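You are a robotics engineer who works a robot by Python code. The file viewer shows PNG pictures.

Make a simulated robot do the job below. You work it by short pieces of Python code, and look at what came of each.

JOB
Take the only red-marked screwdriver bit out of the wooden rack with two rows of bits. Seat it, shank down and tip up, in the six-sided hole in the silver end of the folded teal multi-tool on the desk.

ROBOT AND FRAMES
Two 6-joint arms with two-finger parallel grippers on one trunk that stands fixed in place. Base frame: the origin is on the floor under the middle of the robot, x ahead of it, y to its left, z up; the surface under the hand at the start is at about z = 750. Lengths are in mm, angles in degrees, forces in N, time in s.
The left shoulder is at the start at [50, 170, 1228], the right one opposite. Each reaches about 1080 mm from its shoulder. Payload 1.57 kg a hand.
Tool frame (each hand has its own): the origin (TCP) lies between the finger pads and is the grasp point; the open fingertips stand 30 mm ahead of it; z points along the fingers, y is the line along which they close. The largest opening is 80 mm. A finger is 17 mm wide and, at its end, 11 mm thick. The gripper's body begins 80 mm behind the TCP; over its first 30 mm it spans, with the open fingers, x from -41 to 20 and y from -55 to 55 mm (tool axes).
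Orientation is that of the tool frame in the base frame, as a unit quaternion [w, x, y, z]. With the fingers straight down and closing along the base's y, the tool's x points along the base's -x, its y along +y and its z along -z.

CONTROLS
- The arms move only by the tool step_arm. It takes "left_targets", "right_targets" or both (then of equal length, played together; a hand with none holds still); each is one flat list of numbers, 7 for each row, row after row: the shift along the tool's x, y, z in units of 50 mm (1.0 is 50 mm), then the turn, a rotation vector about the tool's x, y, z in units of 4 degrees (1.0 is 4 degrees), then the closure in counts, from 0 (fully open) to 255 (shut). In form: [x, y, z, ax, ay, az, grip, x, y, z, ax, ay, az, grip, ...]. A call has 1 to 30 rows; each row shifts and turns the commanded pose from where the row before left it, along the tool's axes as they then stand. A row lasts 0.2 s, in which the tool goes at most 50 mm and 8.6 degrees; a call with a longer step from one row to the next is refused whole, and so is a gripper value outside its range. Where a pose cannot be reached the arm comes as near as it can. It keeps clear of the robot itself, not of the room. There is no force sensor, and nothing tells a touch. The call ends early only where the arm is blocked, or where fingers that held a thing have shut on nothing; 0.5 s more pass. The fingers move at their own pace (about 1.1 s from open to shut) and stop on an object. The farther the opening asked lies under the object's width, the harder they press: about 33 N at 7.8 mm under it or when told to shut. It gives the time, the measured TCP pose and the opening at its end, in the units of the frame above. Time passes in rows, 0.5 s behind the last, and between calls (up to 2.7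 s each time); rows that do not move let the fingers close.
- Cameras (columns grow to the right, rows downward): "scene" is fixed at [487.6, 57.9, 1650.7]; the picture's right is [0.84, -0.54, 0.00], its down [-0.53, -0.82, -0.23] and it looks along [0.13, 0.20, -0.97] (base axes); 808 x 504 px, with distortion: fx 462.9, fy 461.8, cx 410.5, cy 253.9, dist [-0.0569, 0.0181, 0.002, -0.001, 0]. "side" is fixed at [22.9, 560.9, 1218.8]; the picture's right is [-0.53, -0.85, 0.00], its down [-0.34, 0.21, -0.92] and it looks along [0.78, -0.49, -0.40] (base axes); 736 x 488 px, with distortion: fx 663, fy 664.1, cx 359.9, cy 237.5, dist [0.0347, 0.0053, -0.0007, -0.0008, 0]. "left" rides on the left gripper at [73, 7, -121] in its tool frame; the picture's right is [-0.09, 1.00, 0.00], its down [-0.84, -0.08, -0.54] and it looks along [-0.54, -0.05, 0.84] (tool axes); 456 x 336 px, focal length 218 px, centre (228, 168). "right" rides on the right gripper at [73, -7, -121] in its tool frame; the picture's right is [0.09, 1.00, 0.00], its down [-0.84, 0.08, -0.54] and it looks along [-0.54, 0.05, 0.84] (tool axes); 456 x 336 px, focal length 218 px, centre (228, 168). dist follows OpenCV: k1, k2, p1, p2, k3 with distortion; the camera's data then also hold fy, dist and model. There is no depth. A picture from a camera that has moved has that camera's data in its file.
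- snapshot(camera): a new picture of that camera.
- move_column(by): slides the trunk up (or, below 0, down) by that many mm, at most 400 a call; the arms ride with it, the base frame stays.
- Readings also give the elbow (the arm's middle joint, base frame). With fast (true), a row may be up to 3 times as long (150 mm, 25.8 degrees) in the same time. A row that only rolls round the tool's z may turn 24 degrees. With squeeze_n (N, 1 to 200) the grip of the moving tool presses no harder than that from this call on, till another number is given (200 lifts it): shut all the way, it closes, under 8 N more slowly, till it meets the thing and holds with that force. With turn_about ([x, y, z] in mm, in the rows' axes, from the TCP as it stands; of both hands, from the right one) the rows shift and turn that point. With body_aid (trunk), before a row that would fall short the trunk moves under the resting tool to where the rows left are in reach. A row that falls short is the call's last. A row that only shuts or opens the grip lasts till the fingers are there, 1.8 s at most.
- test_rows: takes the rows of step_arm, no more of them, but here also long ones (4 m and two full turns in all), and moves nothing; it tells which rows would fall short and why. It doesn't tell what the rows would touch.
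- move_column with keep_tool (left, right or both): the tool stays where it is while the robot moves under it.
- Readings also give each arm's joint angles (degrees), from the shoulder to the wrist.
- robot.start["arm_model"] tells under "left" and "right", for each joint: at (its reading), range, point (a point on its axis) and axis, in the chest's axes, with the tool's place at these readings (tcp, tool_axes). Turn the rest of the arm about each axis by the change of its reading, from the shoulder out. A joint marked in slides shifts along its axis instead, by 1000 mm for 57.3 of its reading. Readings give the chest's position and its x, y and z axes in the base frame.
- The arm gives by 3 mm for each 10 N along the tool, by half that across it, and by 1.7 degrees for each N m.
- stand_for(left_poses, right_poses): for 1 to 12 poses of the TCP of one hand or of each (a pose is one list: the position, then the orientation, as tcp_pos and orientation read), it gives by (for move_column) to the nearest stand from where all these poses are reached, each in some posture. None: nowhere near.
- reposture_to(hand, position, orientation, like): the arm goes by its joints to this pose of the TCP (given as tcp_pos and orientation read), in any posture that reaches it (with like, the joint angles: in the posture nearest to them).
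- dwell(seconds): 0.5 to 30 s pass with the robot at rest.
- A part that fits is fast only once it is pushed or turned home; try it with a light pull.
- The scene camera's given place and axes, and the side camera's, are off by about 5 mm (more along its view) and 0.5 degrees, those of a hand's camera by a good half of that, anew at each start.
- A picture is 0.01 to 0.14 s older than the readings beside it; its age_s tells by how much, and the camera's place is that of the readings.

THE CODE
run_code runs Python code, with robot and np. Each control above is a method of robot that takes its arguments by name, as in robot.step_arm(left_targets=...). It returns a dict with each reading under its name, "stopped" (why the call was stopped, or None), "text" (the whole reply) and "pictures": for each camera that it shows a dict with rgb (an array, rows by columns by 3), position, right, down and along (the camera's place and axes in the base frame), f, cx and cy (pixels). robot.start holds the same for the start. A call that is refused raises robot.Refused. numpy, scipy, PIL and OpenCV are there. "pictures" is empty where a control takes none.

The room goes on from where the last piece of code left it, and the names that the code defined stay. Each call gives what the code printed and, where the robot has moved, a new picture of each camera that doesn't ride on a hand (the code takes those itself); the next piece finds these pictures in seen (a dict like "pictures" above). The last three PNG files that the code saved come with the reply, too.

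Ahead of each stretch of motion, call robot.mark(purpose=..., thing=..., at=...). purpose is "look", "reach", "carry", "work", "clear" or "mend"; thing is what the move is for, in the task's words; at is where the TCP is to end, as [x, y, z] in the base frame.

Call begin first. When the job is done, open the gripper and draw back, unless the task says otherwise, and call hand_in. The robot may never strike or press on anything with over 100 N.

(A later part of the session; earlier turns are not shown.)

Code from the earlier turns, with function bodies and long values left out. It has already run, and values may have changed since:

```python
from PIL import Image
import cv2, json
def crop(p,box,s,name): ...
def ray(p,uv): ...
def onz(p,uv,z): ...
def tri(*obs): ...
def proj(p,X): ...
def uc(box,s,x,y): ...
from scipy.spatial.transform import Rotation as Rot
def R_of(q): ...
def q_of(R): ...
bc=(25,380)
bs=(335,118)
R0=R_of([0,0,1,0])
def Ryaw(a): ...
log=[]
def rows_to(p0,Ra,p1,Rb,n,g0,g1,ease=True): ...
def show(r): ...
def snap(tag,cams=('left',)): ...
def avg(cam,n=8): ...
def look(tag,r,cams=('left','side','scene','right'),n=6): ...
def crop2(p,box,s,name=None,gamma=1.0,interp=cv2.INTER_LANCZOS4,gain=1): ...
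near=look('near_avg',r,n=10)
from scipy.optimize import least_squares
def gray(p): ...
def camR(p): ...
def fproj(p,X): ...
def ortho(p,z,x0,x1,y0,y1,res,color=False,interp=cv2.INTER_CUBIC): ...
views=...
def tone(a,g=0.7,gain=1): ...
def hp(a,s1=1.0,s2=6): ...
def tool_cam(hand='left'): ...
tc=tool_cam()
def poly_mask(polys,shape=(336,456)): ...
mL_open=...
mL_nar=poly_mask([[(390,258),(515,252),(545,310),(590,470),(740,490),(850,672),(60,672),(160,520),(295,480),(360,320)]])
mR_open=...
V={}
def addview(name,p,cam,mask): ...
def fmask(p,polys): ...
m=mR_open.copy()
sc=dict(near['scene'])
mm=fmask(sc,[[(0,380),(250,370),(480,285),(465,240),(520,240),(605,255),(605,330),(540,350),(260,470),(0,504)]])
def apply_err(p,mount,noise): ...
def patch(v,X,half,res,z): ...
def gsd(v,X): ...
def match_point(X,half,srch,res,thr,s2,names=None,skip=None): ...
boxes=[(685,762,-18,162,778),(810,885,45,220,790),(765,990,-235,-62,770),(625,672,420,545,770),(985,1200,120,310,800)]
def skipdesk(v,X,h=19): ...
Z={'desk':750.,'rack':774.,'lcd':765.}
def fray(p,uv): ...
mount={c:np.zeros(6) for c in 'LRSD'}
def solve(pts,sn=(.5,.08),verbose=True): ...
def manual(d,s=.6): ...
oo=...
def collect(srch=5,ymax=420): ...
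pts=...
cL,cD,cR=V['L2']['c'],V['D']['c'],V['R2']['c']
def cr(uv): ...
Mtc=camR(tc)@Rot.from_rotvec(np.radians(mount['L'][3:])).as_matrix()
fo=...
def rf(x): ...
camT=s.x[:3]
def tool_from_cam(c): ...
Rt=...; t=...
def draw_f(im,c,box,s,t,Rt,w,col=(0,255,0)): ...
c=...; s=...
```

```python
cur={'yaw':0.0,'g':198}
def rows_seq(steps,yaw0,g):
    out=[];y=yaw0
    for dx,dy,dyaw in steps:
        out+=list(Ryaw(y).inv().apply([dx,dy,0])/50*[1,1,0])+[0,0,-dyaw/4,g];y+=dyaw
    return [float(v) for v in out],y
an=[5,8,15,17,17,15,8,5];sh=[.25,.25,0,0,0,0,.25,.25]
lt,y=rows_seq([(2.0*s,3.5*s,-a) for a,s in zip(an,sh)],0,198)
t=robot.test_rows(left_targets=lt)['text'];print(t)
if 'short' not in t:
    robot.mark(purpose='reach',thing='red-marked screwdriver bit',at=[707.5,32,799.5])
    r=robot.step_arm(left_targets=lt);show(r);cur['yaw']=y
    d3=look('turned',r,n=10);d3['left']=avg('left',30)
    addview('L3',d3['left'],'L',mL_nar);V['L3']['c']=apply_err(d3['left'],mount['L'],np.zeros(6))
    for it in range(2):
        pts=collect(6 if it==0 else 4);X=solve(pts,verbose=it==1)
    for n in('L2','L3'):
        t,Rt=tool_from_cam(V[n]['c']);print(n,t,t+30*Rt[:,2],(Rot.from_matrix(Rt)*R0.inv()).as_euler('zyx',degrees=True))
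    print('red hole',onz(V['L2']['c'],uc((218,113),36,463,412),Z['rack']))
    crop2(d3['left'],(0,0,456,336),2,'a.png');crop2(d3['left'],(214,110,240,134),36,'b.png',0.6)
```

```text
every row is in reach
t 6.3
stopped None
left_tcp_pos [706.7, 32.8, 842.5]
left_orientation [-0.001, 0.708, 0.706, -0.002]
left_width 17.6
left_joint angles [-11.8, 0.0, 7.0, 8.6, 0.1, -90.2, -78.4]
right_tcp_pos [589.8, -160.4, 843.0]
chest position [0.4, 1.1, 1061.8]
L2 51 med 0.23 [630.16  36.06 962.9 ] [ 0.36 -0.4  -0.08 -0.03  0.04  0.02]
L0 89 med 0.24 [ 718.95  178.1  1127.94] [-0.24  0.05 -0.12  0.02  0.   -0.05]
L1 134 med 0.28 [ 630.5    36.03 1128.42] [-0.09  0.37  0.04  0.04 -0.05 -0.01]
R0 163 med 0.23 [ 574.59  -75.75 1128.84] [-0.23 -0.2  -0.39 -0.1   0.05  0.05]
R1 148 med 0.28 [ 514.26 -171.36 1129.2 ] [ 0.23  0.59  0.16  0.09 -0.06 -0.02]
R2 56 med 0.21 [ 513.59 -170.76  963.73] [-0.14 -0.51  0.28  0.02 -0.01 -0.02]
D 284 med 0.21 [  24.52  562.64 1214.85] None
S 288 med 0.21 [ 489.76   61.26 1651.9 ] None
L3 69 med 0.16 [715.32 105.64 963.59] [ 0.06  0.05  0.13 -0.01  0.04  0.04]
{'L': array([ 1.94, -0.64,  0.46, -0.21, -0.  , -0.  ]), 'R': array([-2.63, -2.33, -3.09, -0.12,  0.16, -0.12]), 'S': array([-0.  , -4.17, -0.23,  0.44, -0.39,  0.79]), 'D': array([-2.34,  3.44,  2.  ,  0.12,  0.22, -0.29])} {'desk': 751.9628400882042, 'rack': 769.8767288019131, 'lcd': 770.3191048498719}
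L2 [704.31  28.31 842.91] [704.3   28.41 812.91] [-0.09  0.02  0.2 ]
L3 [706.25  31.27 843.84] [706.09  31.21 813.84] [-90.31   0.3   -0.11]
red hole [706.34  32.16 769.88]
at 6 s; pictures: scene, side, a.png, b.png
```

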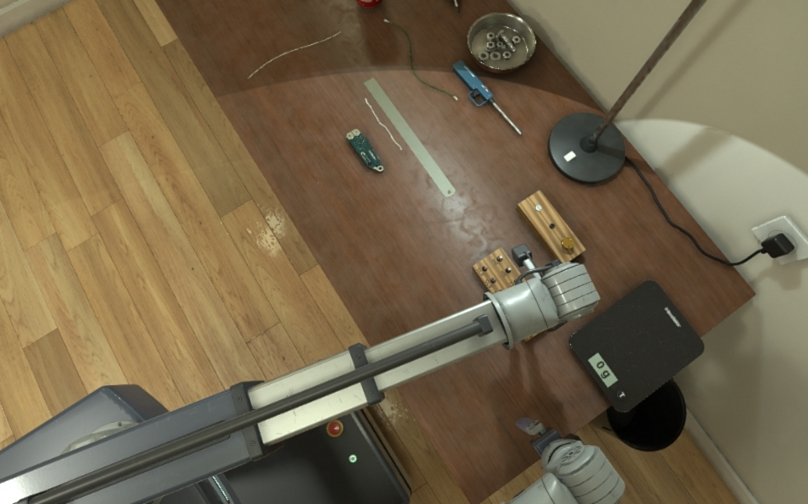

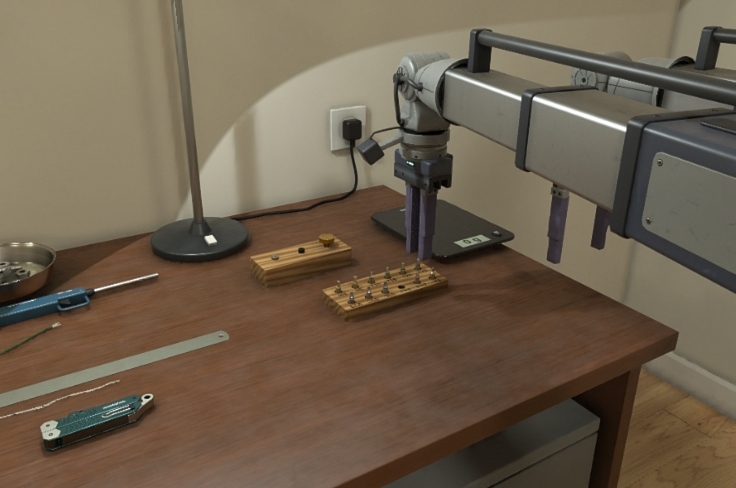

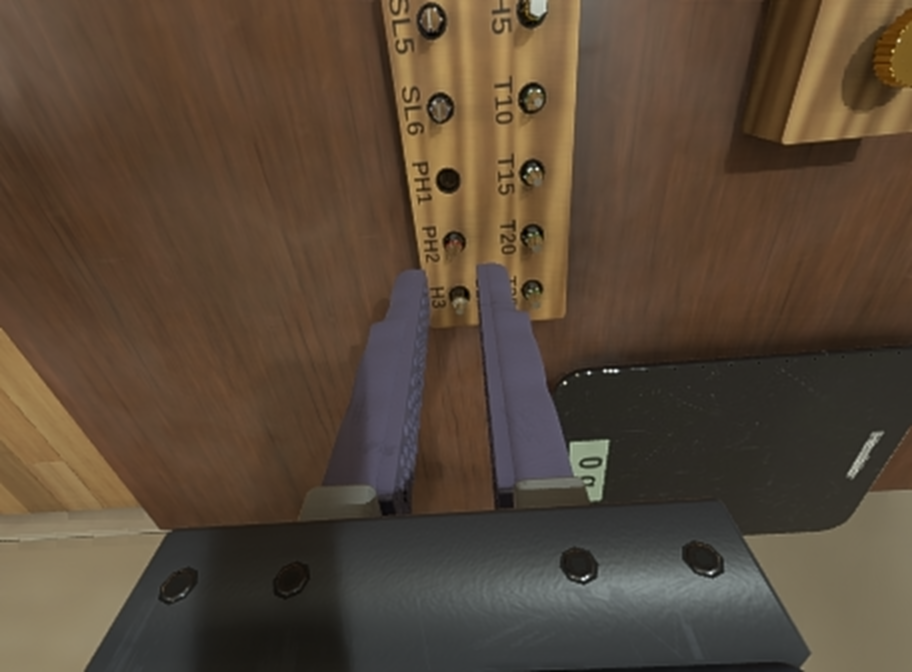

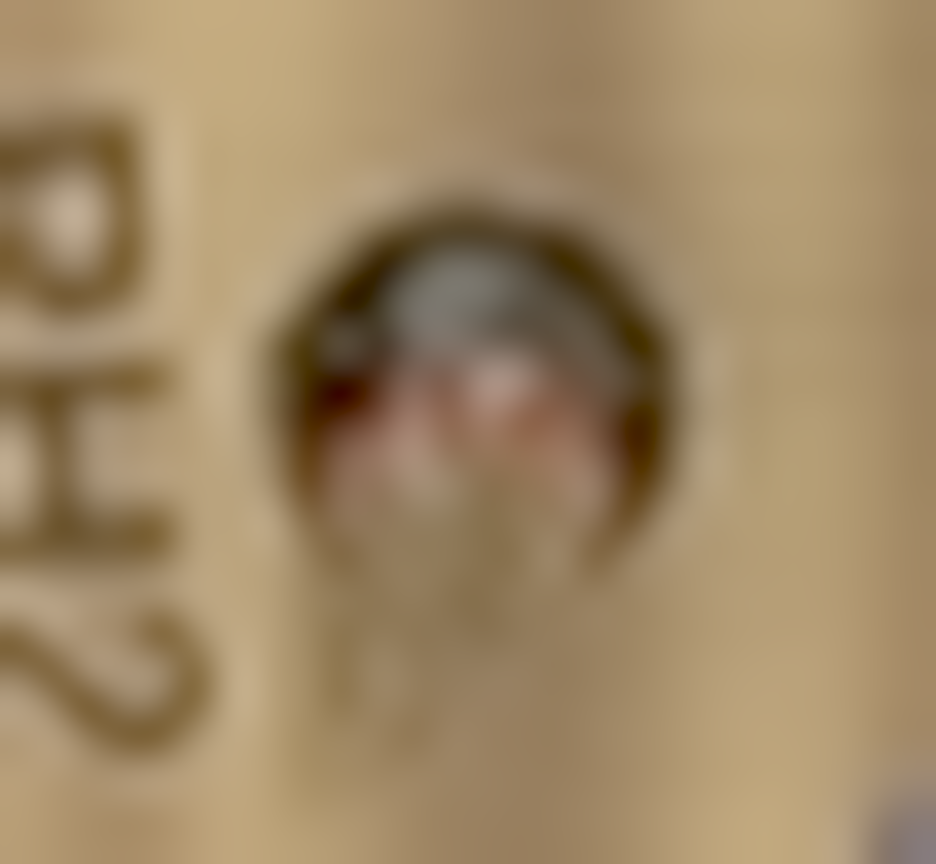

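```python
c=V['L3']['c']
tiles=[]
for x0 in (706.3,742):
    tiles.append(np.hstack([tone(ortho(c,773,x0-7,x0+7,y0-7,y0+7,1/24,True,cv2.INTER_LANCZOS4)[:336,:336],.7,1.3) for y0 in (32,60,88,116)]))
Image.fromarray(np.vstack(tiles)).save('a.png')
crop2(c,(195,0,285,70),14,'b.png',.7)
```

```text
at 6 s; pictures: a.png, b.png
```

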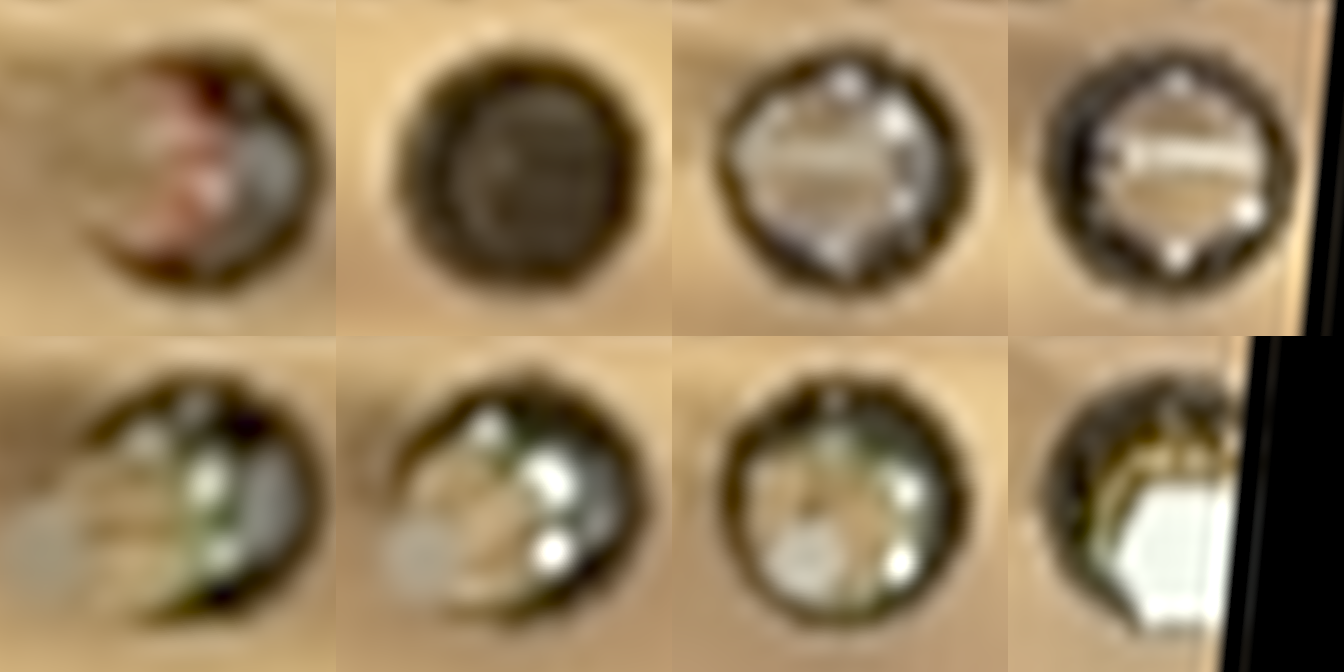

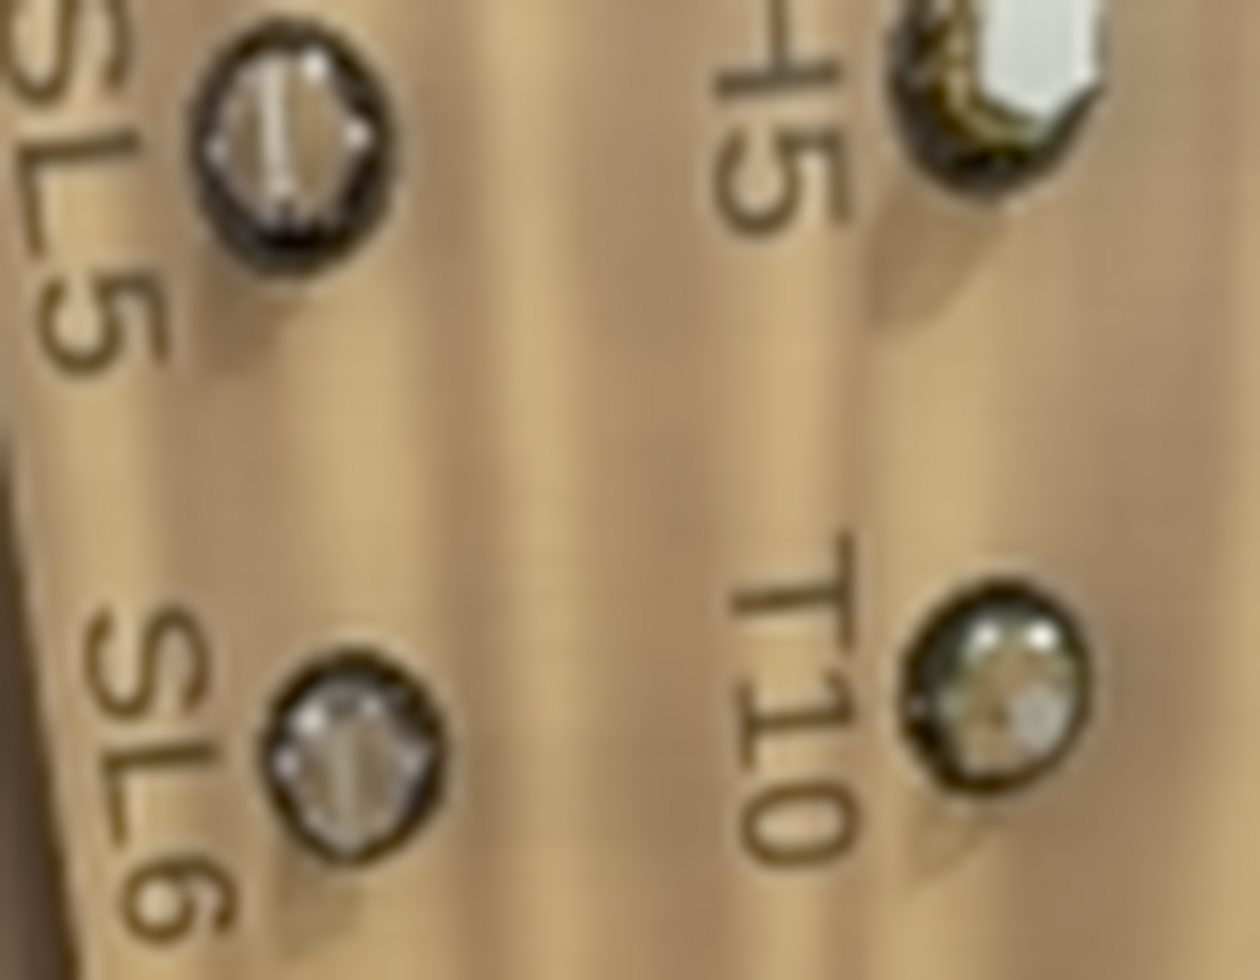

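```python
print('red hole L3',onz(V['L3']['c'],uc((214,110),36,472,407),Z['rack']))
lt,y=rows_seq([(.2*a/30,.7*a/30,-a*29.7/30) for a in (4,7,8,7,4)],cur['yaw'],198)
robot.mark(purpose='reach',thing='red-marked screwdriver bit',at=[706.5,32,799.5])
r=robot.step_arm(left_targets=lt);show(r);cur['yaw']=y
r=robot.move_column(by=-39);show(r)
d4=look('around',r,n=10);d4['left']=avg('left',30)
def tp(n):
    t,Rt=tool_from_cam(V[n]['c']);print(n,'tcp',t,'tips',t+30*Rt[:,2],'yaw',np.degrees(np.arctan2(-Rt[1,0],-Rt[0,0])).round(2),'lean',np.degrees(Rt[:2,2]));return t,Rt
def register(n,p,mask,cam='L',ymax=420):
    global pts
    addview(n,p,cam,mask);V[n]['c']=apply_err(p,mount[cam],np.zeros(6))
    for it in range(2):
        pts=collect(5 if it==0 else 4,ymax);solve(pts,verbose=False)
    print(Z,V[n]['nz'],sum(n in o for _,o in pts))
register('L4',d4['left'],mL_nar)
tp('L3');t,Rt=tp('L4')
print('red hole',onz(V['L2']['c'],uc((218,113),36,463,412),Z['rack']),onz(V['L3']['c'],uc((214,110),36,472,407),Z['rack']))
crop2(d4['left'],(200,118,256,166),20,'a.png',0.6)
crop2(d4['side'],(385,245,450,310),16,'b.png',0.7)
crop2(d4['right'],(345,205,425,260),14,'c.png',0.7)
```

```text
red hole L3 [706.24  32.1  769.88]
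t 8.3
stopped None
left_tcp_pos [706.3, 32.6, 843.0]
left_orientation [0.001, 0.865, 0.502, -0.002]
left_width 17.6
left_joint angles [-11.7, 0.0, 7.0, 8.5, 0.1, -90.1, -108.0]
right_tcp_pos [589.8, -160.4, 843.0]
chest position [0.4, 1.1, 1061.8]
t 9.5
stopped None
left_tcp_pos [706.7, 34.3, 803.4]
left_orientation [0.001, 0.865, 0.502, -0.002]
left_width 17.6
left_joint angles [-11.7, 0.0, 7.0, 8.5, 0.1, -90.1, -108.0]
right_tcp_pos [588.9, -160.3, 803.1]
chest position [0.6, -0.4, 1022.8]
{'desk': 752.0697911087561, 'rack': 769.9815566873175, 'lcd': 770.2048587461034} [ 0.04  0.27 -0.21 -0.01 -0.04  0.01] 41
L3 tcp [705.97  31.09 843.93] tips [705.82  31.03 813.93] yaw -90.32 lean [-0.28 -0.12]
L4 tcp [705.56  32.36 804.87] tips [705.44  32.31 774.87] yaw -119.85 lean [-0.23 -0.09]
red hole [706.11  31.98 769.98] [705.98  31.92 769.98]
at 9 s; pictures: scene, side, a.png, b.png, c.png
```

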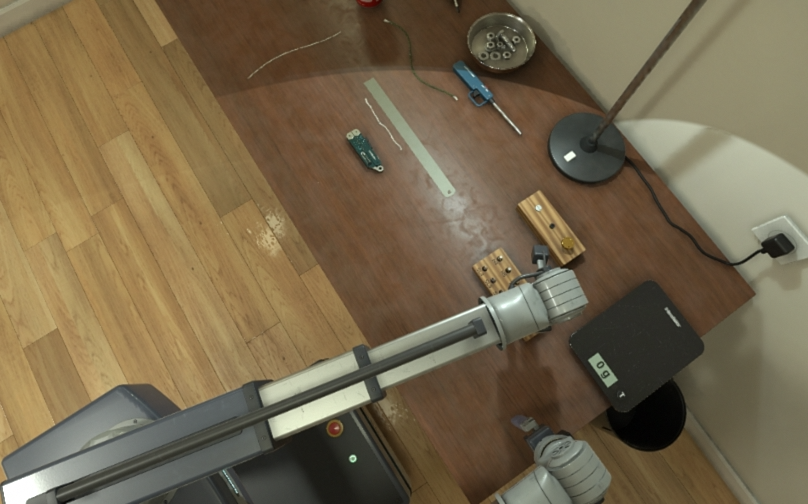

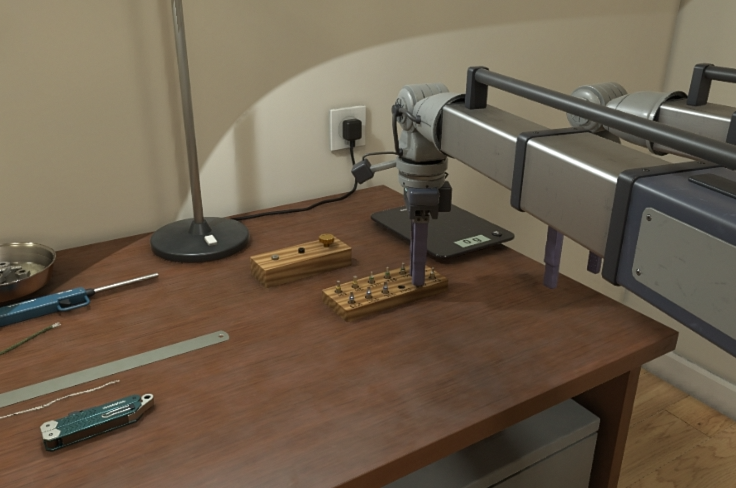

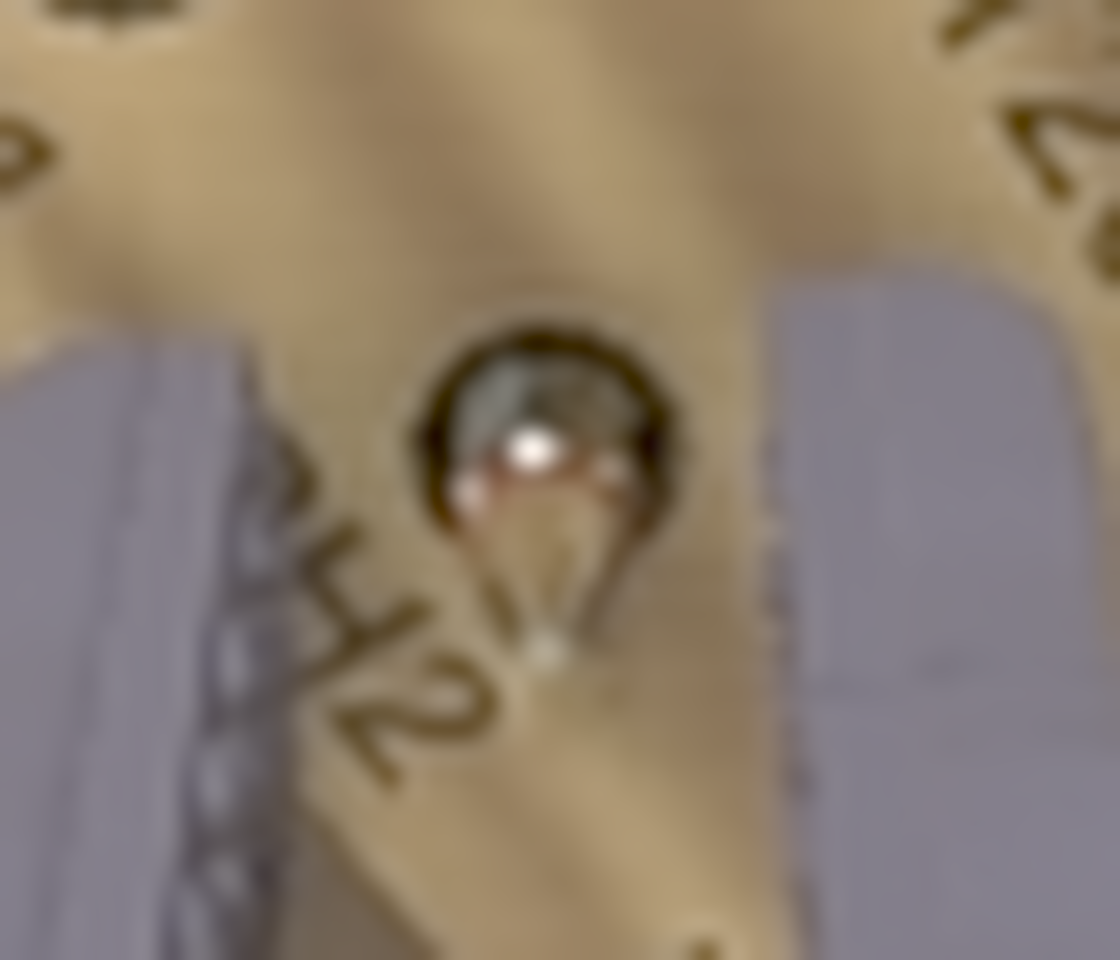

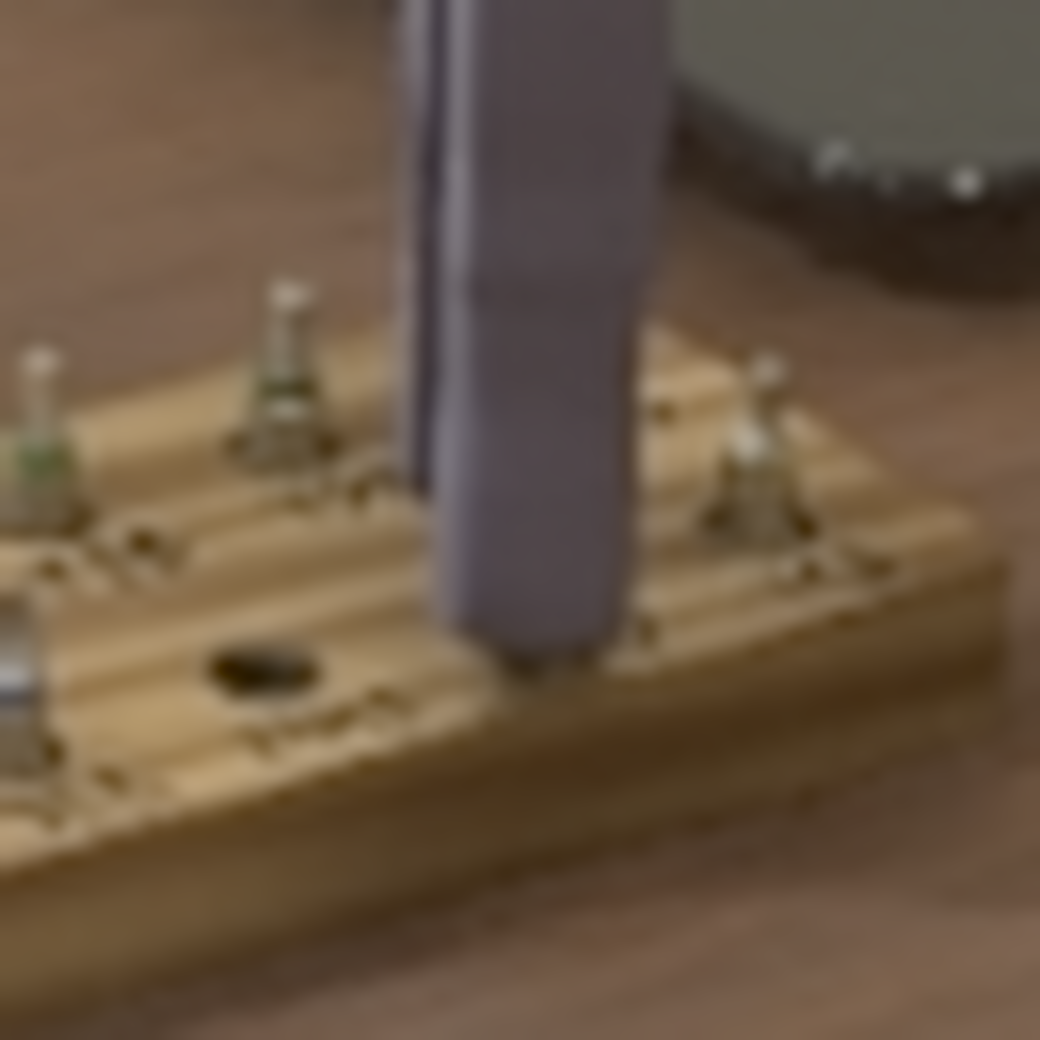

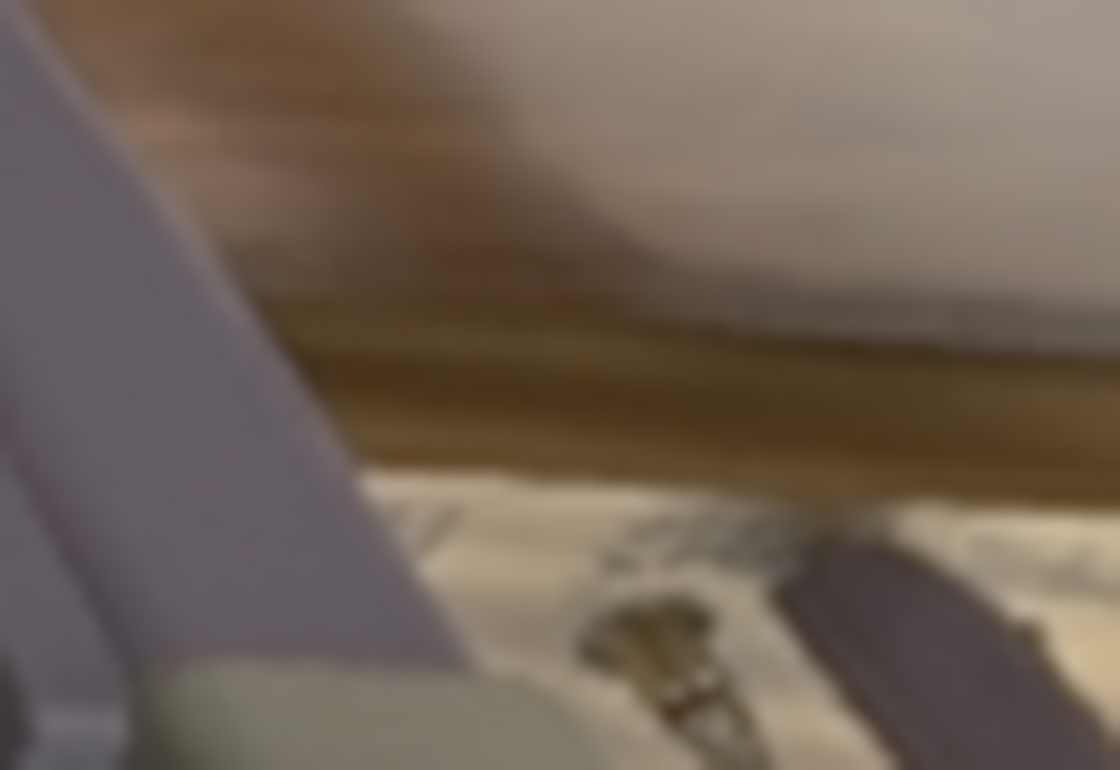

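```python
r=robot.move_column(by=-4.2);show(r)
d5=look('low',r,n=10)
register('L5',d5['left'],mL_nar)
t,Rt=tp('L5')
hole=(onz(V['L2']['c'],uc((218,113),36,463,412),Z['rack'])+onz(V['L3']['c'],uc((214,110),36,472,407),Z['rack']))/2
rel=Rt.T@(hole-t);print('rack hole in tool',rel)
if 30.0<rel[2]<31.6 and abs(rel[1])<1.5:
    r=robot.step_arm(left_targets=[0,float(rel[1])/50,0,0,0,0,198, 0,0,0,0,0,0,255, 0,0,0,0,0,0,255],squeeze_n=20);show(r);cur['g']=255
    d6=look('gripped',r,n=10);d6['left']=avg('left',30)
    register('L6',d6['left'],mL_nar);t,Rt=tp('L6')
    hole=(onz(V['L2']['c'],uc((218,113),36,463,412),Z['rack'])+onz(V['L3']['c'],uc((214,110),36,472,407),Z['rack']))/2
    print('rack hole in tool',Rt.T@(hole-t))
    crop2(d6['left'],(200,118,256,166),20,'a.png',0.6)
    crop2(d6['side'],(385,245,450,310),16,'b.png',0.7)
    crop2(d6['right'],(365,225,445,280),14,'c.png',0.7)
```

```text
t 10.1
stopped None
left_tcp_pos [707.0, 34.2, 798.6]
left_orientation [0.001, 0.865, 0.502, -0.002]
left_width 17.6
left_joint angles [-11.7, 0.0, 7.0, 8.5, 0.1, -90.1, -108.0]
right_tcp_pos [590.8, -160.3, 797.3]
chest position [2.0, -0.5, 1018.3]
{'desk': 751.9896743796536, 'rack': 769.9021064970254, 'lcd': 770.0909147389455} [ 0.31  0.07  0.13 -0.04  0.06 -0.02] 38
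L5 tcp [705.99  32.56 800.13] tips [705.87  32.51 770.13] yaw -119.84 lean [-0.23 -0.1 ]
rack hole in tool [-0.39  0.34 30.23]
t 11.8
stopped None
left_tcp_pos [706.6, 32.0, 798.1]
left_orientation [-0.002, 0.865, 0.501, -0.004]
left_width 5.7
left_joint angles [-11.8, 0.0, 7.0, 8.6, 0.1, -90.3, -107.9]
right_tcp_pos [590.7, -160.2, 797.7]
chest position [2.0, -0.5, 1018.6]
{'desk': 751.9337360863377, 'rack': 769.8437737998574, 'lcd': 770.0117730866841} [ 0.75  0.08  0.32 -0.02  0.03 -0.03] 39
L6 tcp [706.24  31.63 800.31] tips [706.05  31.6  770.31] yaw -119.81 lean [-0.36 -0.06]
rack hole in tool [ 0.33 -0.43 30.46]
at 12 s; pictures: scene, side, a.png, b.png, c.png
```

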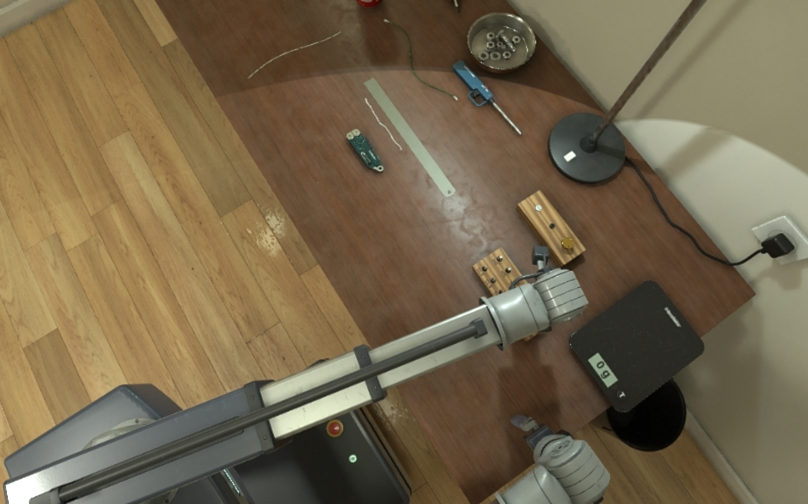

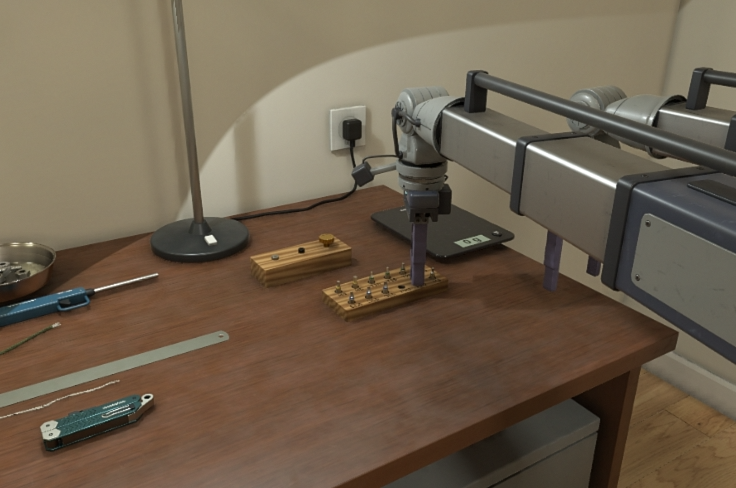

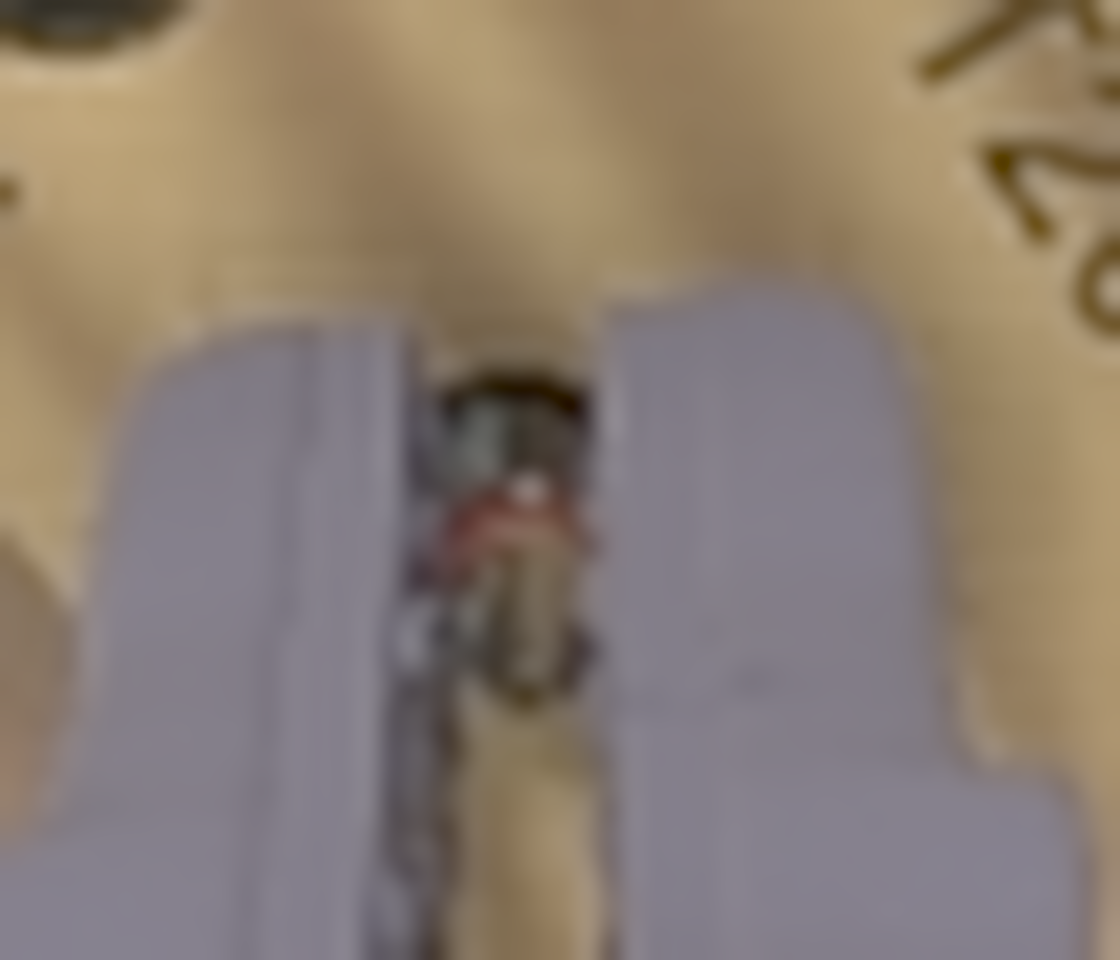

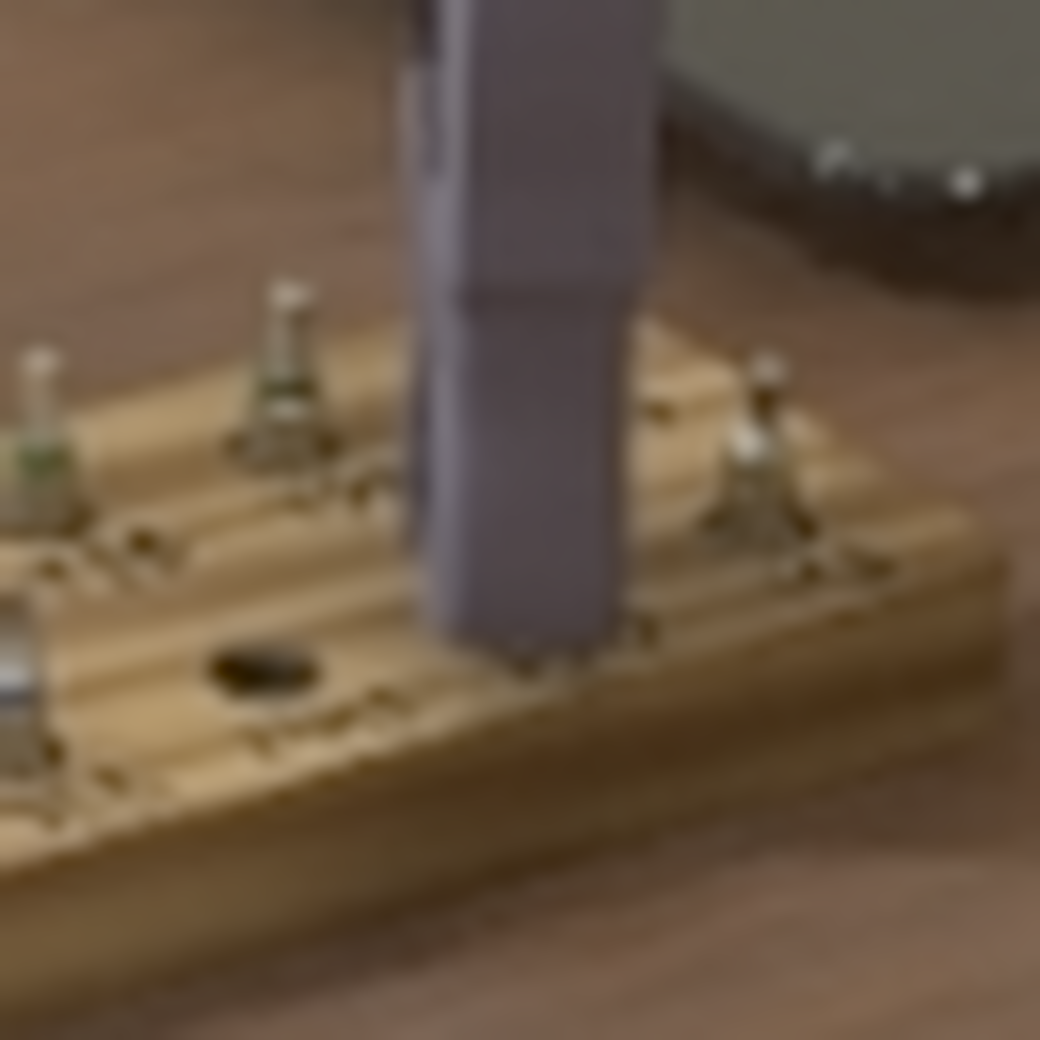

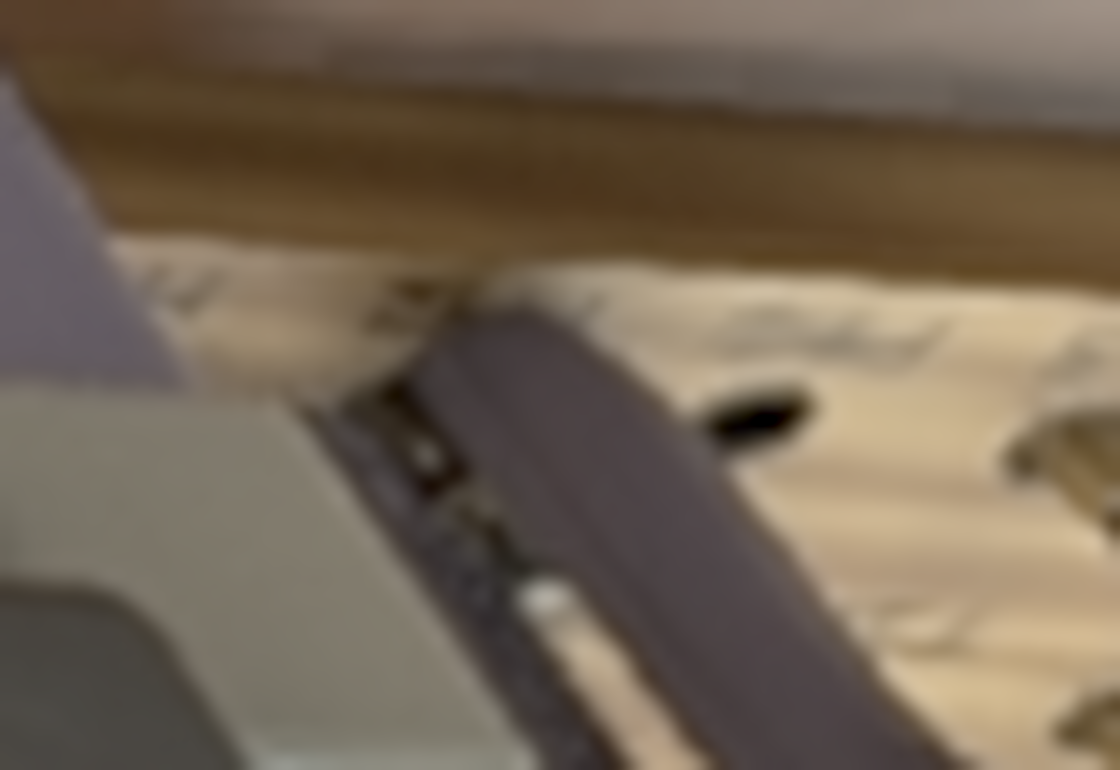

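```python
robot.mark(purpose='carry',thing='red-marked screwdriver bit',at=[706.5,32,836])
r=robot.move_column(by=38);show(r)
d7=look('lifted',r,n=20);d7['left']=avg('left',30)
register('L7',d7['left'],mL_nar);t,Rt=tp('L7')
crop2(d7['left'],(200,110,256,158),20,'a.png',0.6)
crop2(d7['side'],(390,240,445,295),18,'b.png',0.7)
crop2(d7['right'],(355,210,435,265),14,'c.png',0.7)
S_,D_=V['S']['c'],V['D']['c']
for n,a,b in [('hole',(633,706),(977,136)),('p1',(207,247),(206,435)),('p2',(299,194),(181,362))]:
    print(n,tri((S_,uc(bs,14,*a)),(D_,uc(bc,8,*b))))
```

```text
t 12.9
stopped None
left_tcp_pos [707.9, 33.3, 837.2]
left_orientation [-0.002, 0.865, 0.501, -0.003]
left_width 5.7
left_joint angles [-11.7, 0.0, 7.0, 8.6, 0.1, -90.3, -108.0]
right_tcp_pos [590.3, -161.0, 836.6]
chest position [0.4, -1.2, 1057.6]
{'desk': 751.7836444658816, 'rack': 769.7190717838013, 'lcd': 769.8250233213179} [-0.36 -0.01  0.87 -0.05  0.01  0.02] 59
L7 tcp [706.11  31.91 838.36] tips [705.93  31.9  808.36] yaw -119.83 lean [-0.35 -0.02]
hole (array([652.09, 438.57, 763.72]), [0.11, 0.11])
p1 (array([638.51, 536.76, 767.1 ]), [0.1, 0.1])
p2 (array([654.92, 536.88, 766.95]), [0.13, 0.13])
at 13 s; pictures: scene, side, a.png, b.png, c.png
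```

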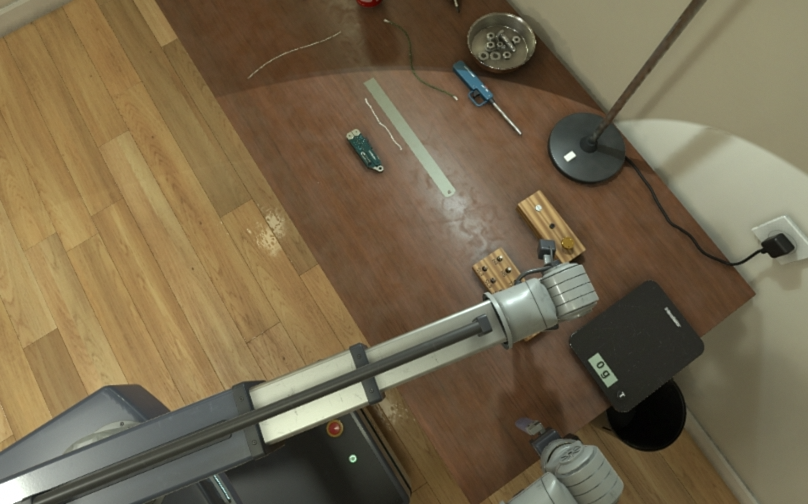

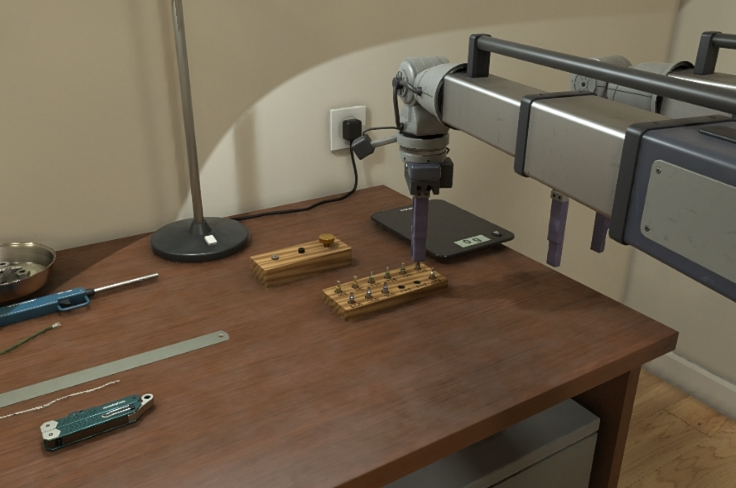

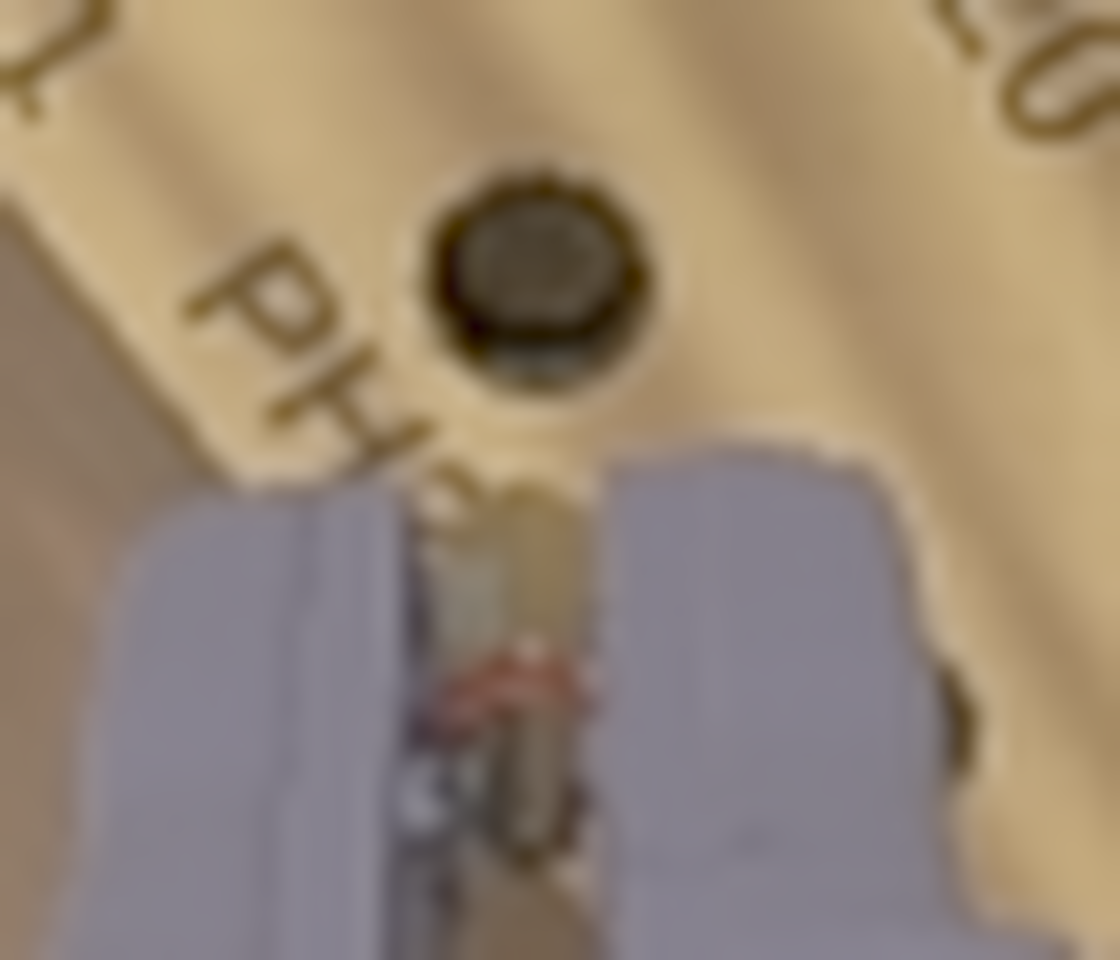

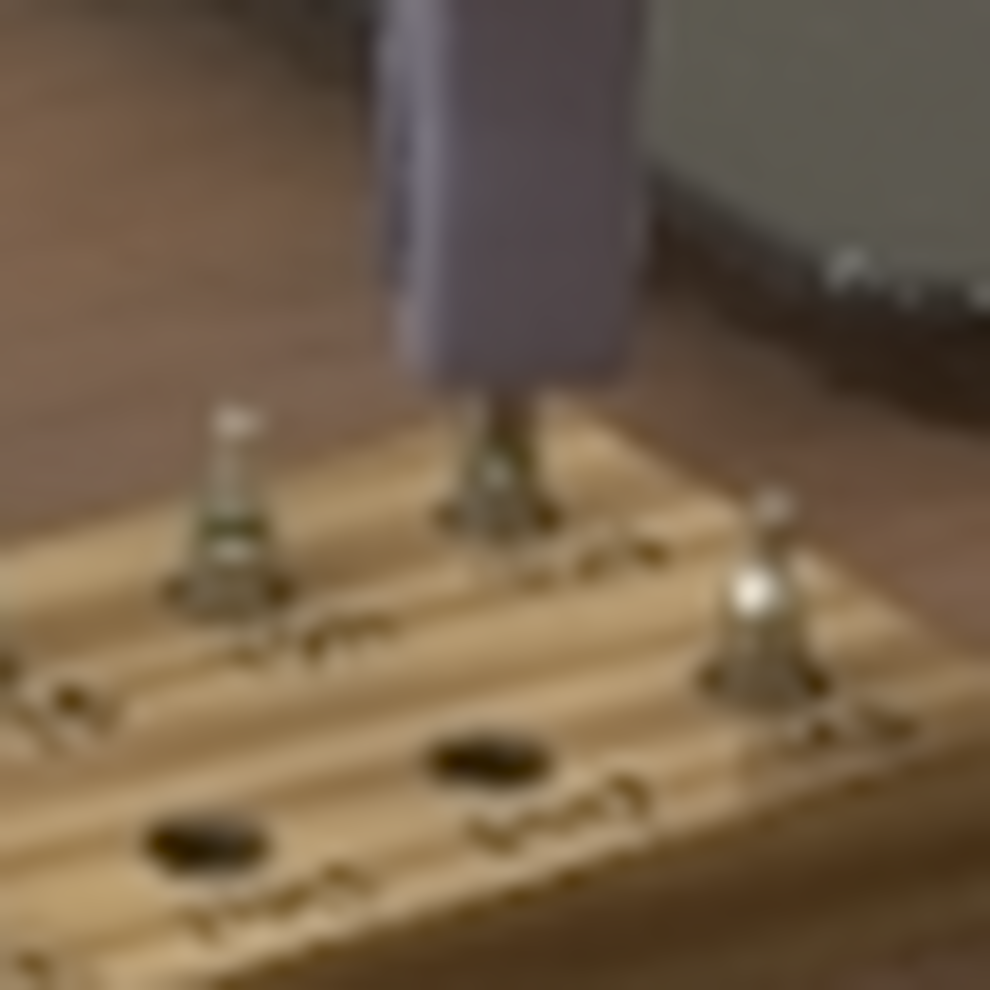

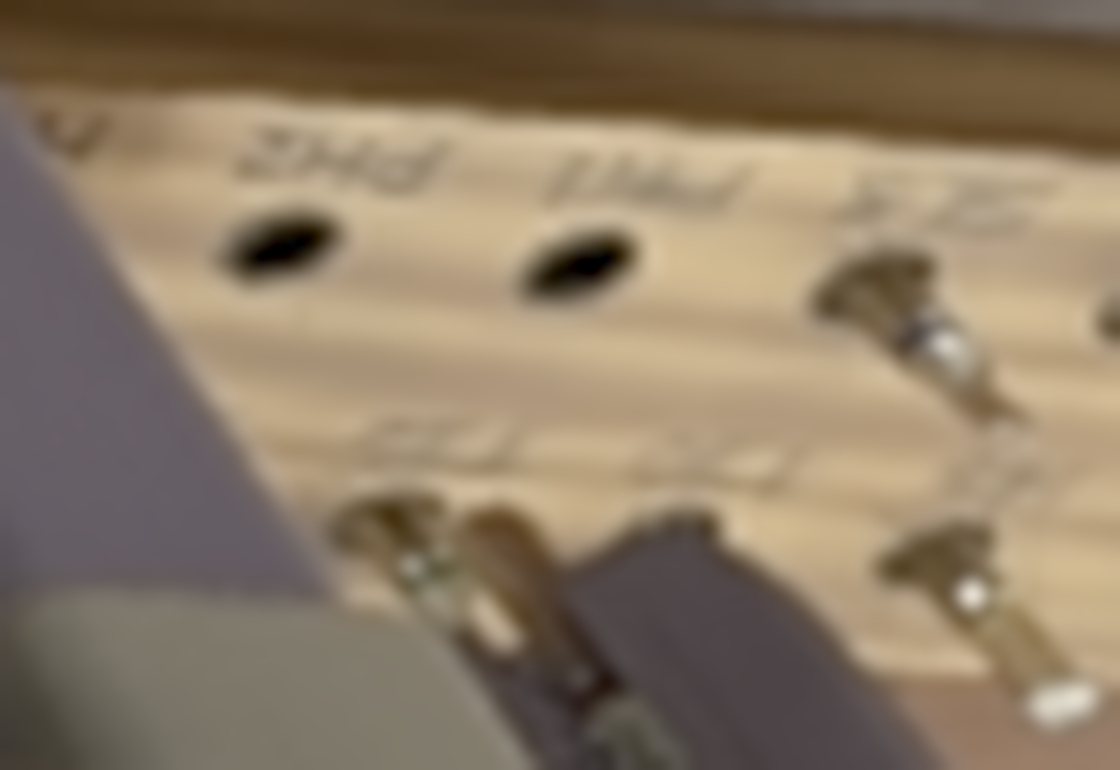

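```python
m=mR_open.copy();m[243:]=0
register('R7',d7['right'],m,'R')
t,Rt=tp('L7')
goal=np.array([652.1,438.6,t[2]]);stop=goal+(t-goal)/np.linalg.norm(t-goal)*62
lt=rows_to(t,Ryaw(cur['yaw']),stop,Ryaw(cur['yaw']),13,255,255)
tt=robot.test_rows(left_targets=lt)['text'];print(tt,stop)
if 'short' not in tt:
    robot.mark(purpose='carry',thing='red-marked screwdriver bit',at=[652,438.5,803])
    r=robot.step_arm(left_targets=lt);show(r)
    d8=look('short of hole',r,('left','side','scene'),n=20);d8['left']=avg('left',40)
    crop2(d8['left'],(0,0,456,336),2,'a.png')
    register('L8',d8['left'],mL_nar,ymax=640);t,Rt=tp('L8')
    Image.fromarray(tone(ortho(V['L8']['c'],763.7,637,667,424,454,1/32,True,cv2.INTER_LANCZOS4),.7)).save('b.png')
    crop2(d8['left'],(200,110,256,158),20,'c.png',0.6)
```

```text
{'desk': 751.4890650662776, 'rack': 769.4349501674931, 'lcd': 769.5143960215561} [-0.46 -0.04  0.65 -0.03  0.01  0.05] 52
L7 tcp [706.16  31.94 838.2 ] tips [705.98  31.92 808.2 ] yaw -119.82 lean [-0.35 -0.02]
every row is in reach [660.27 377.14 838.2 ]
t 15.8
stopped None
left_tcp_pos [661.7, 378.8, 836.9]
left_orientation [-0.002, 0.865, 0.502, 0.001]
left_width 5.7
left_joint angles [18.8, 0.0, 6.3, 7.7, -0.2, -89.9, -138.5]
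right_tcp_pos [590.2, -160.6, 836.7]
chest position [0.3, -0.7, 1057.6]
{'desk': 751.3476112139882, 'rack': 769.2874470543936, 'lcd': 769.3879449273288} [-0.02 -0.24  0.3  -0.04  0.02 -0.  ] 59
L8 tcp [660.39 377.01 838.16] tips [660.32 377.11 808.16] yaw -119.87 lean [-0.12  0.19]
at 16 s; pictures: scene, side, a.png, b.png, c.png
```

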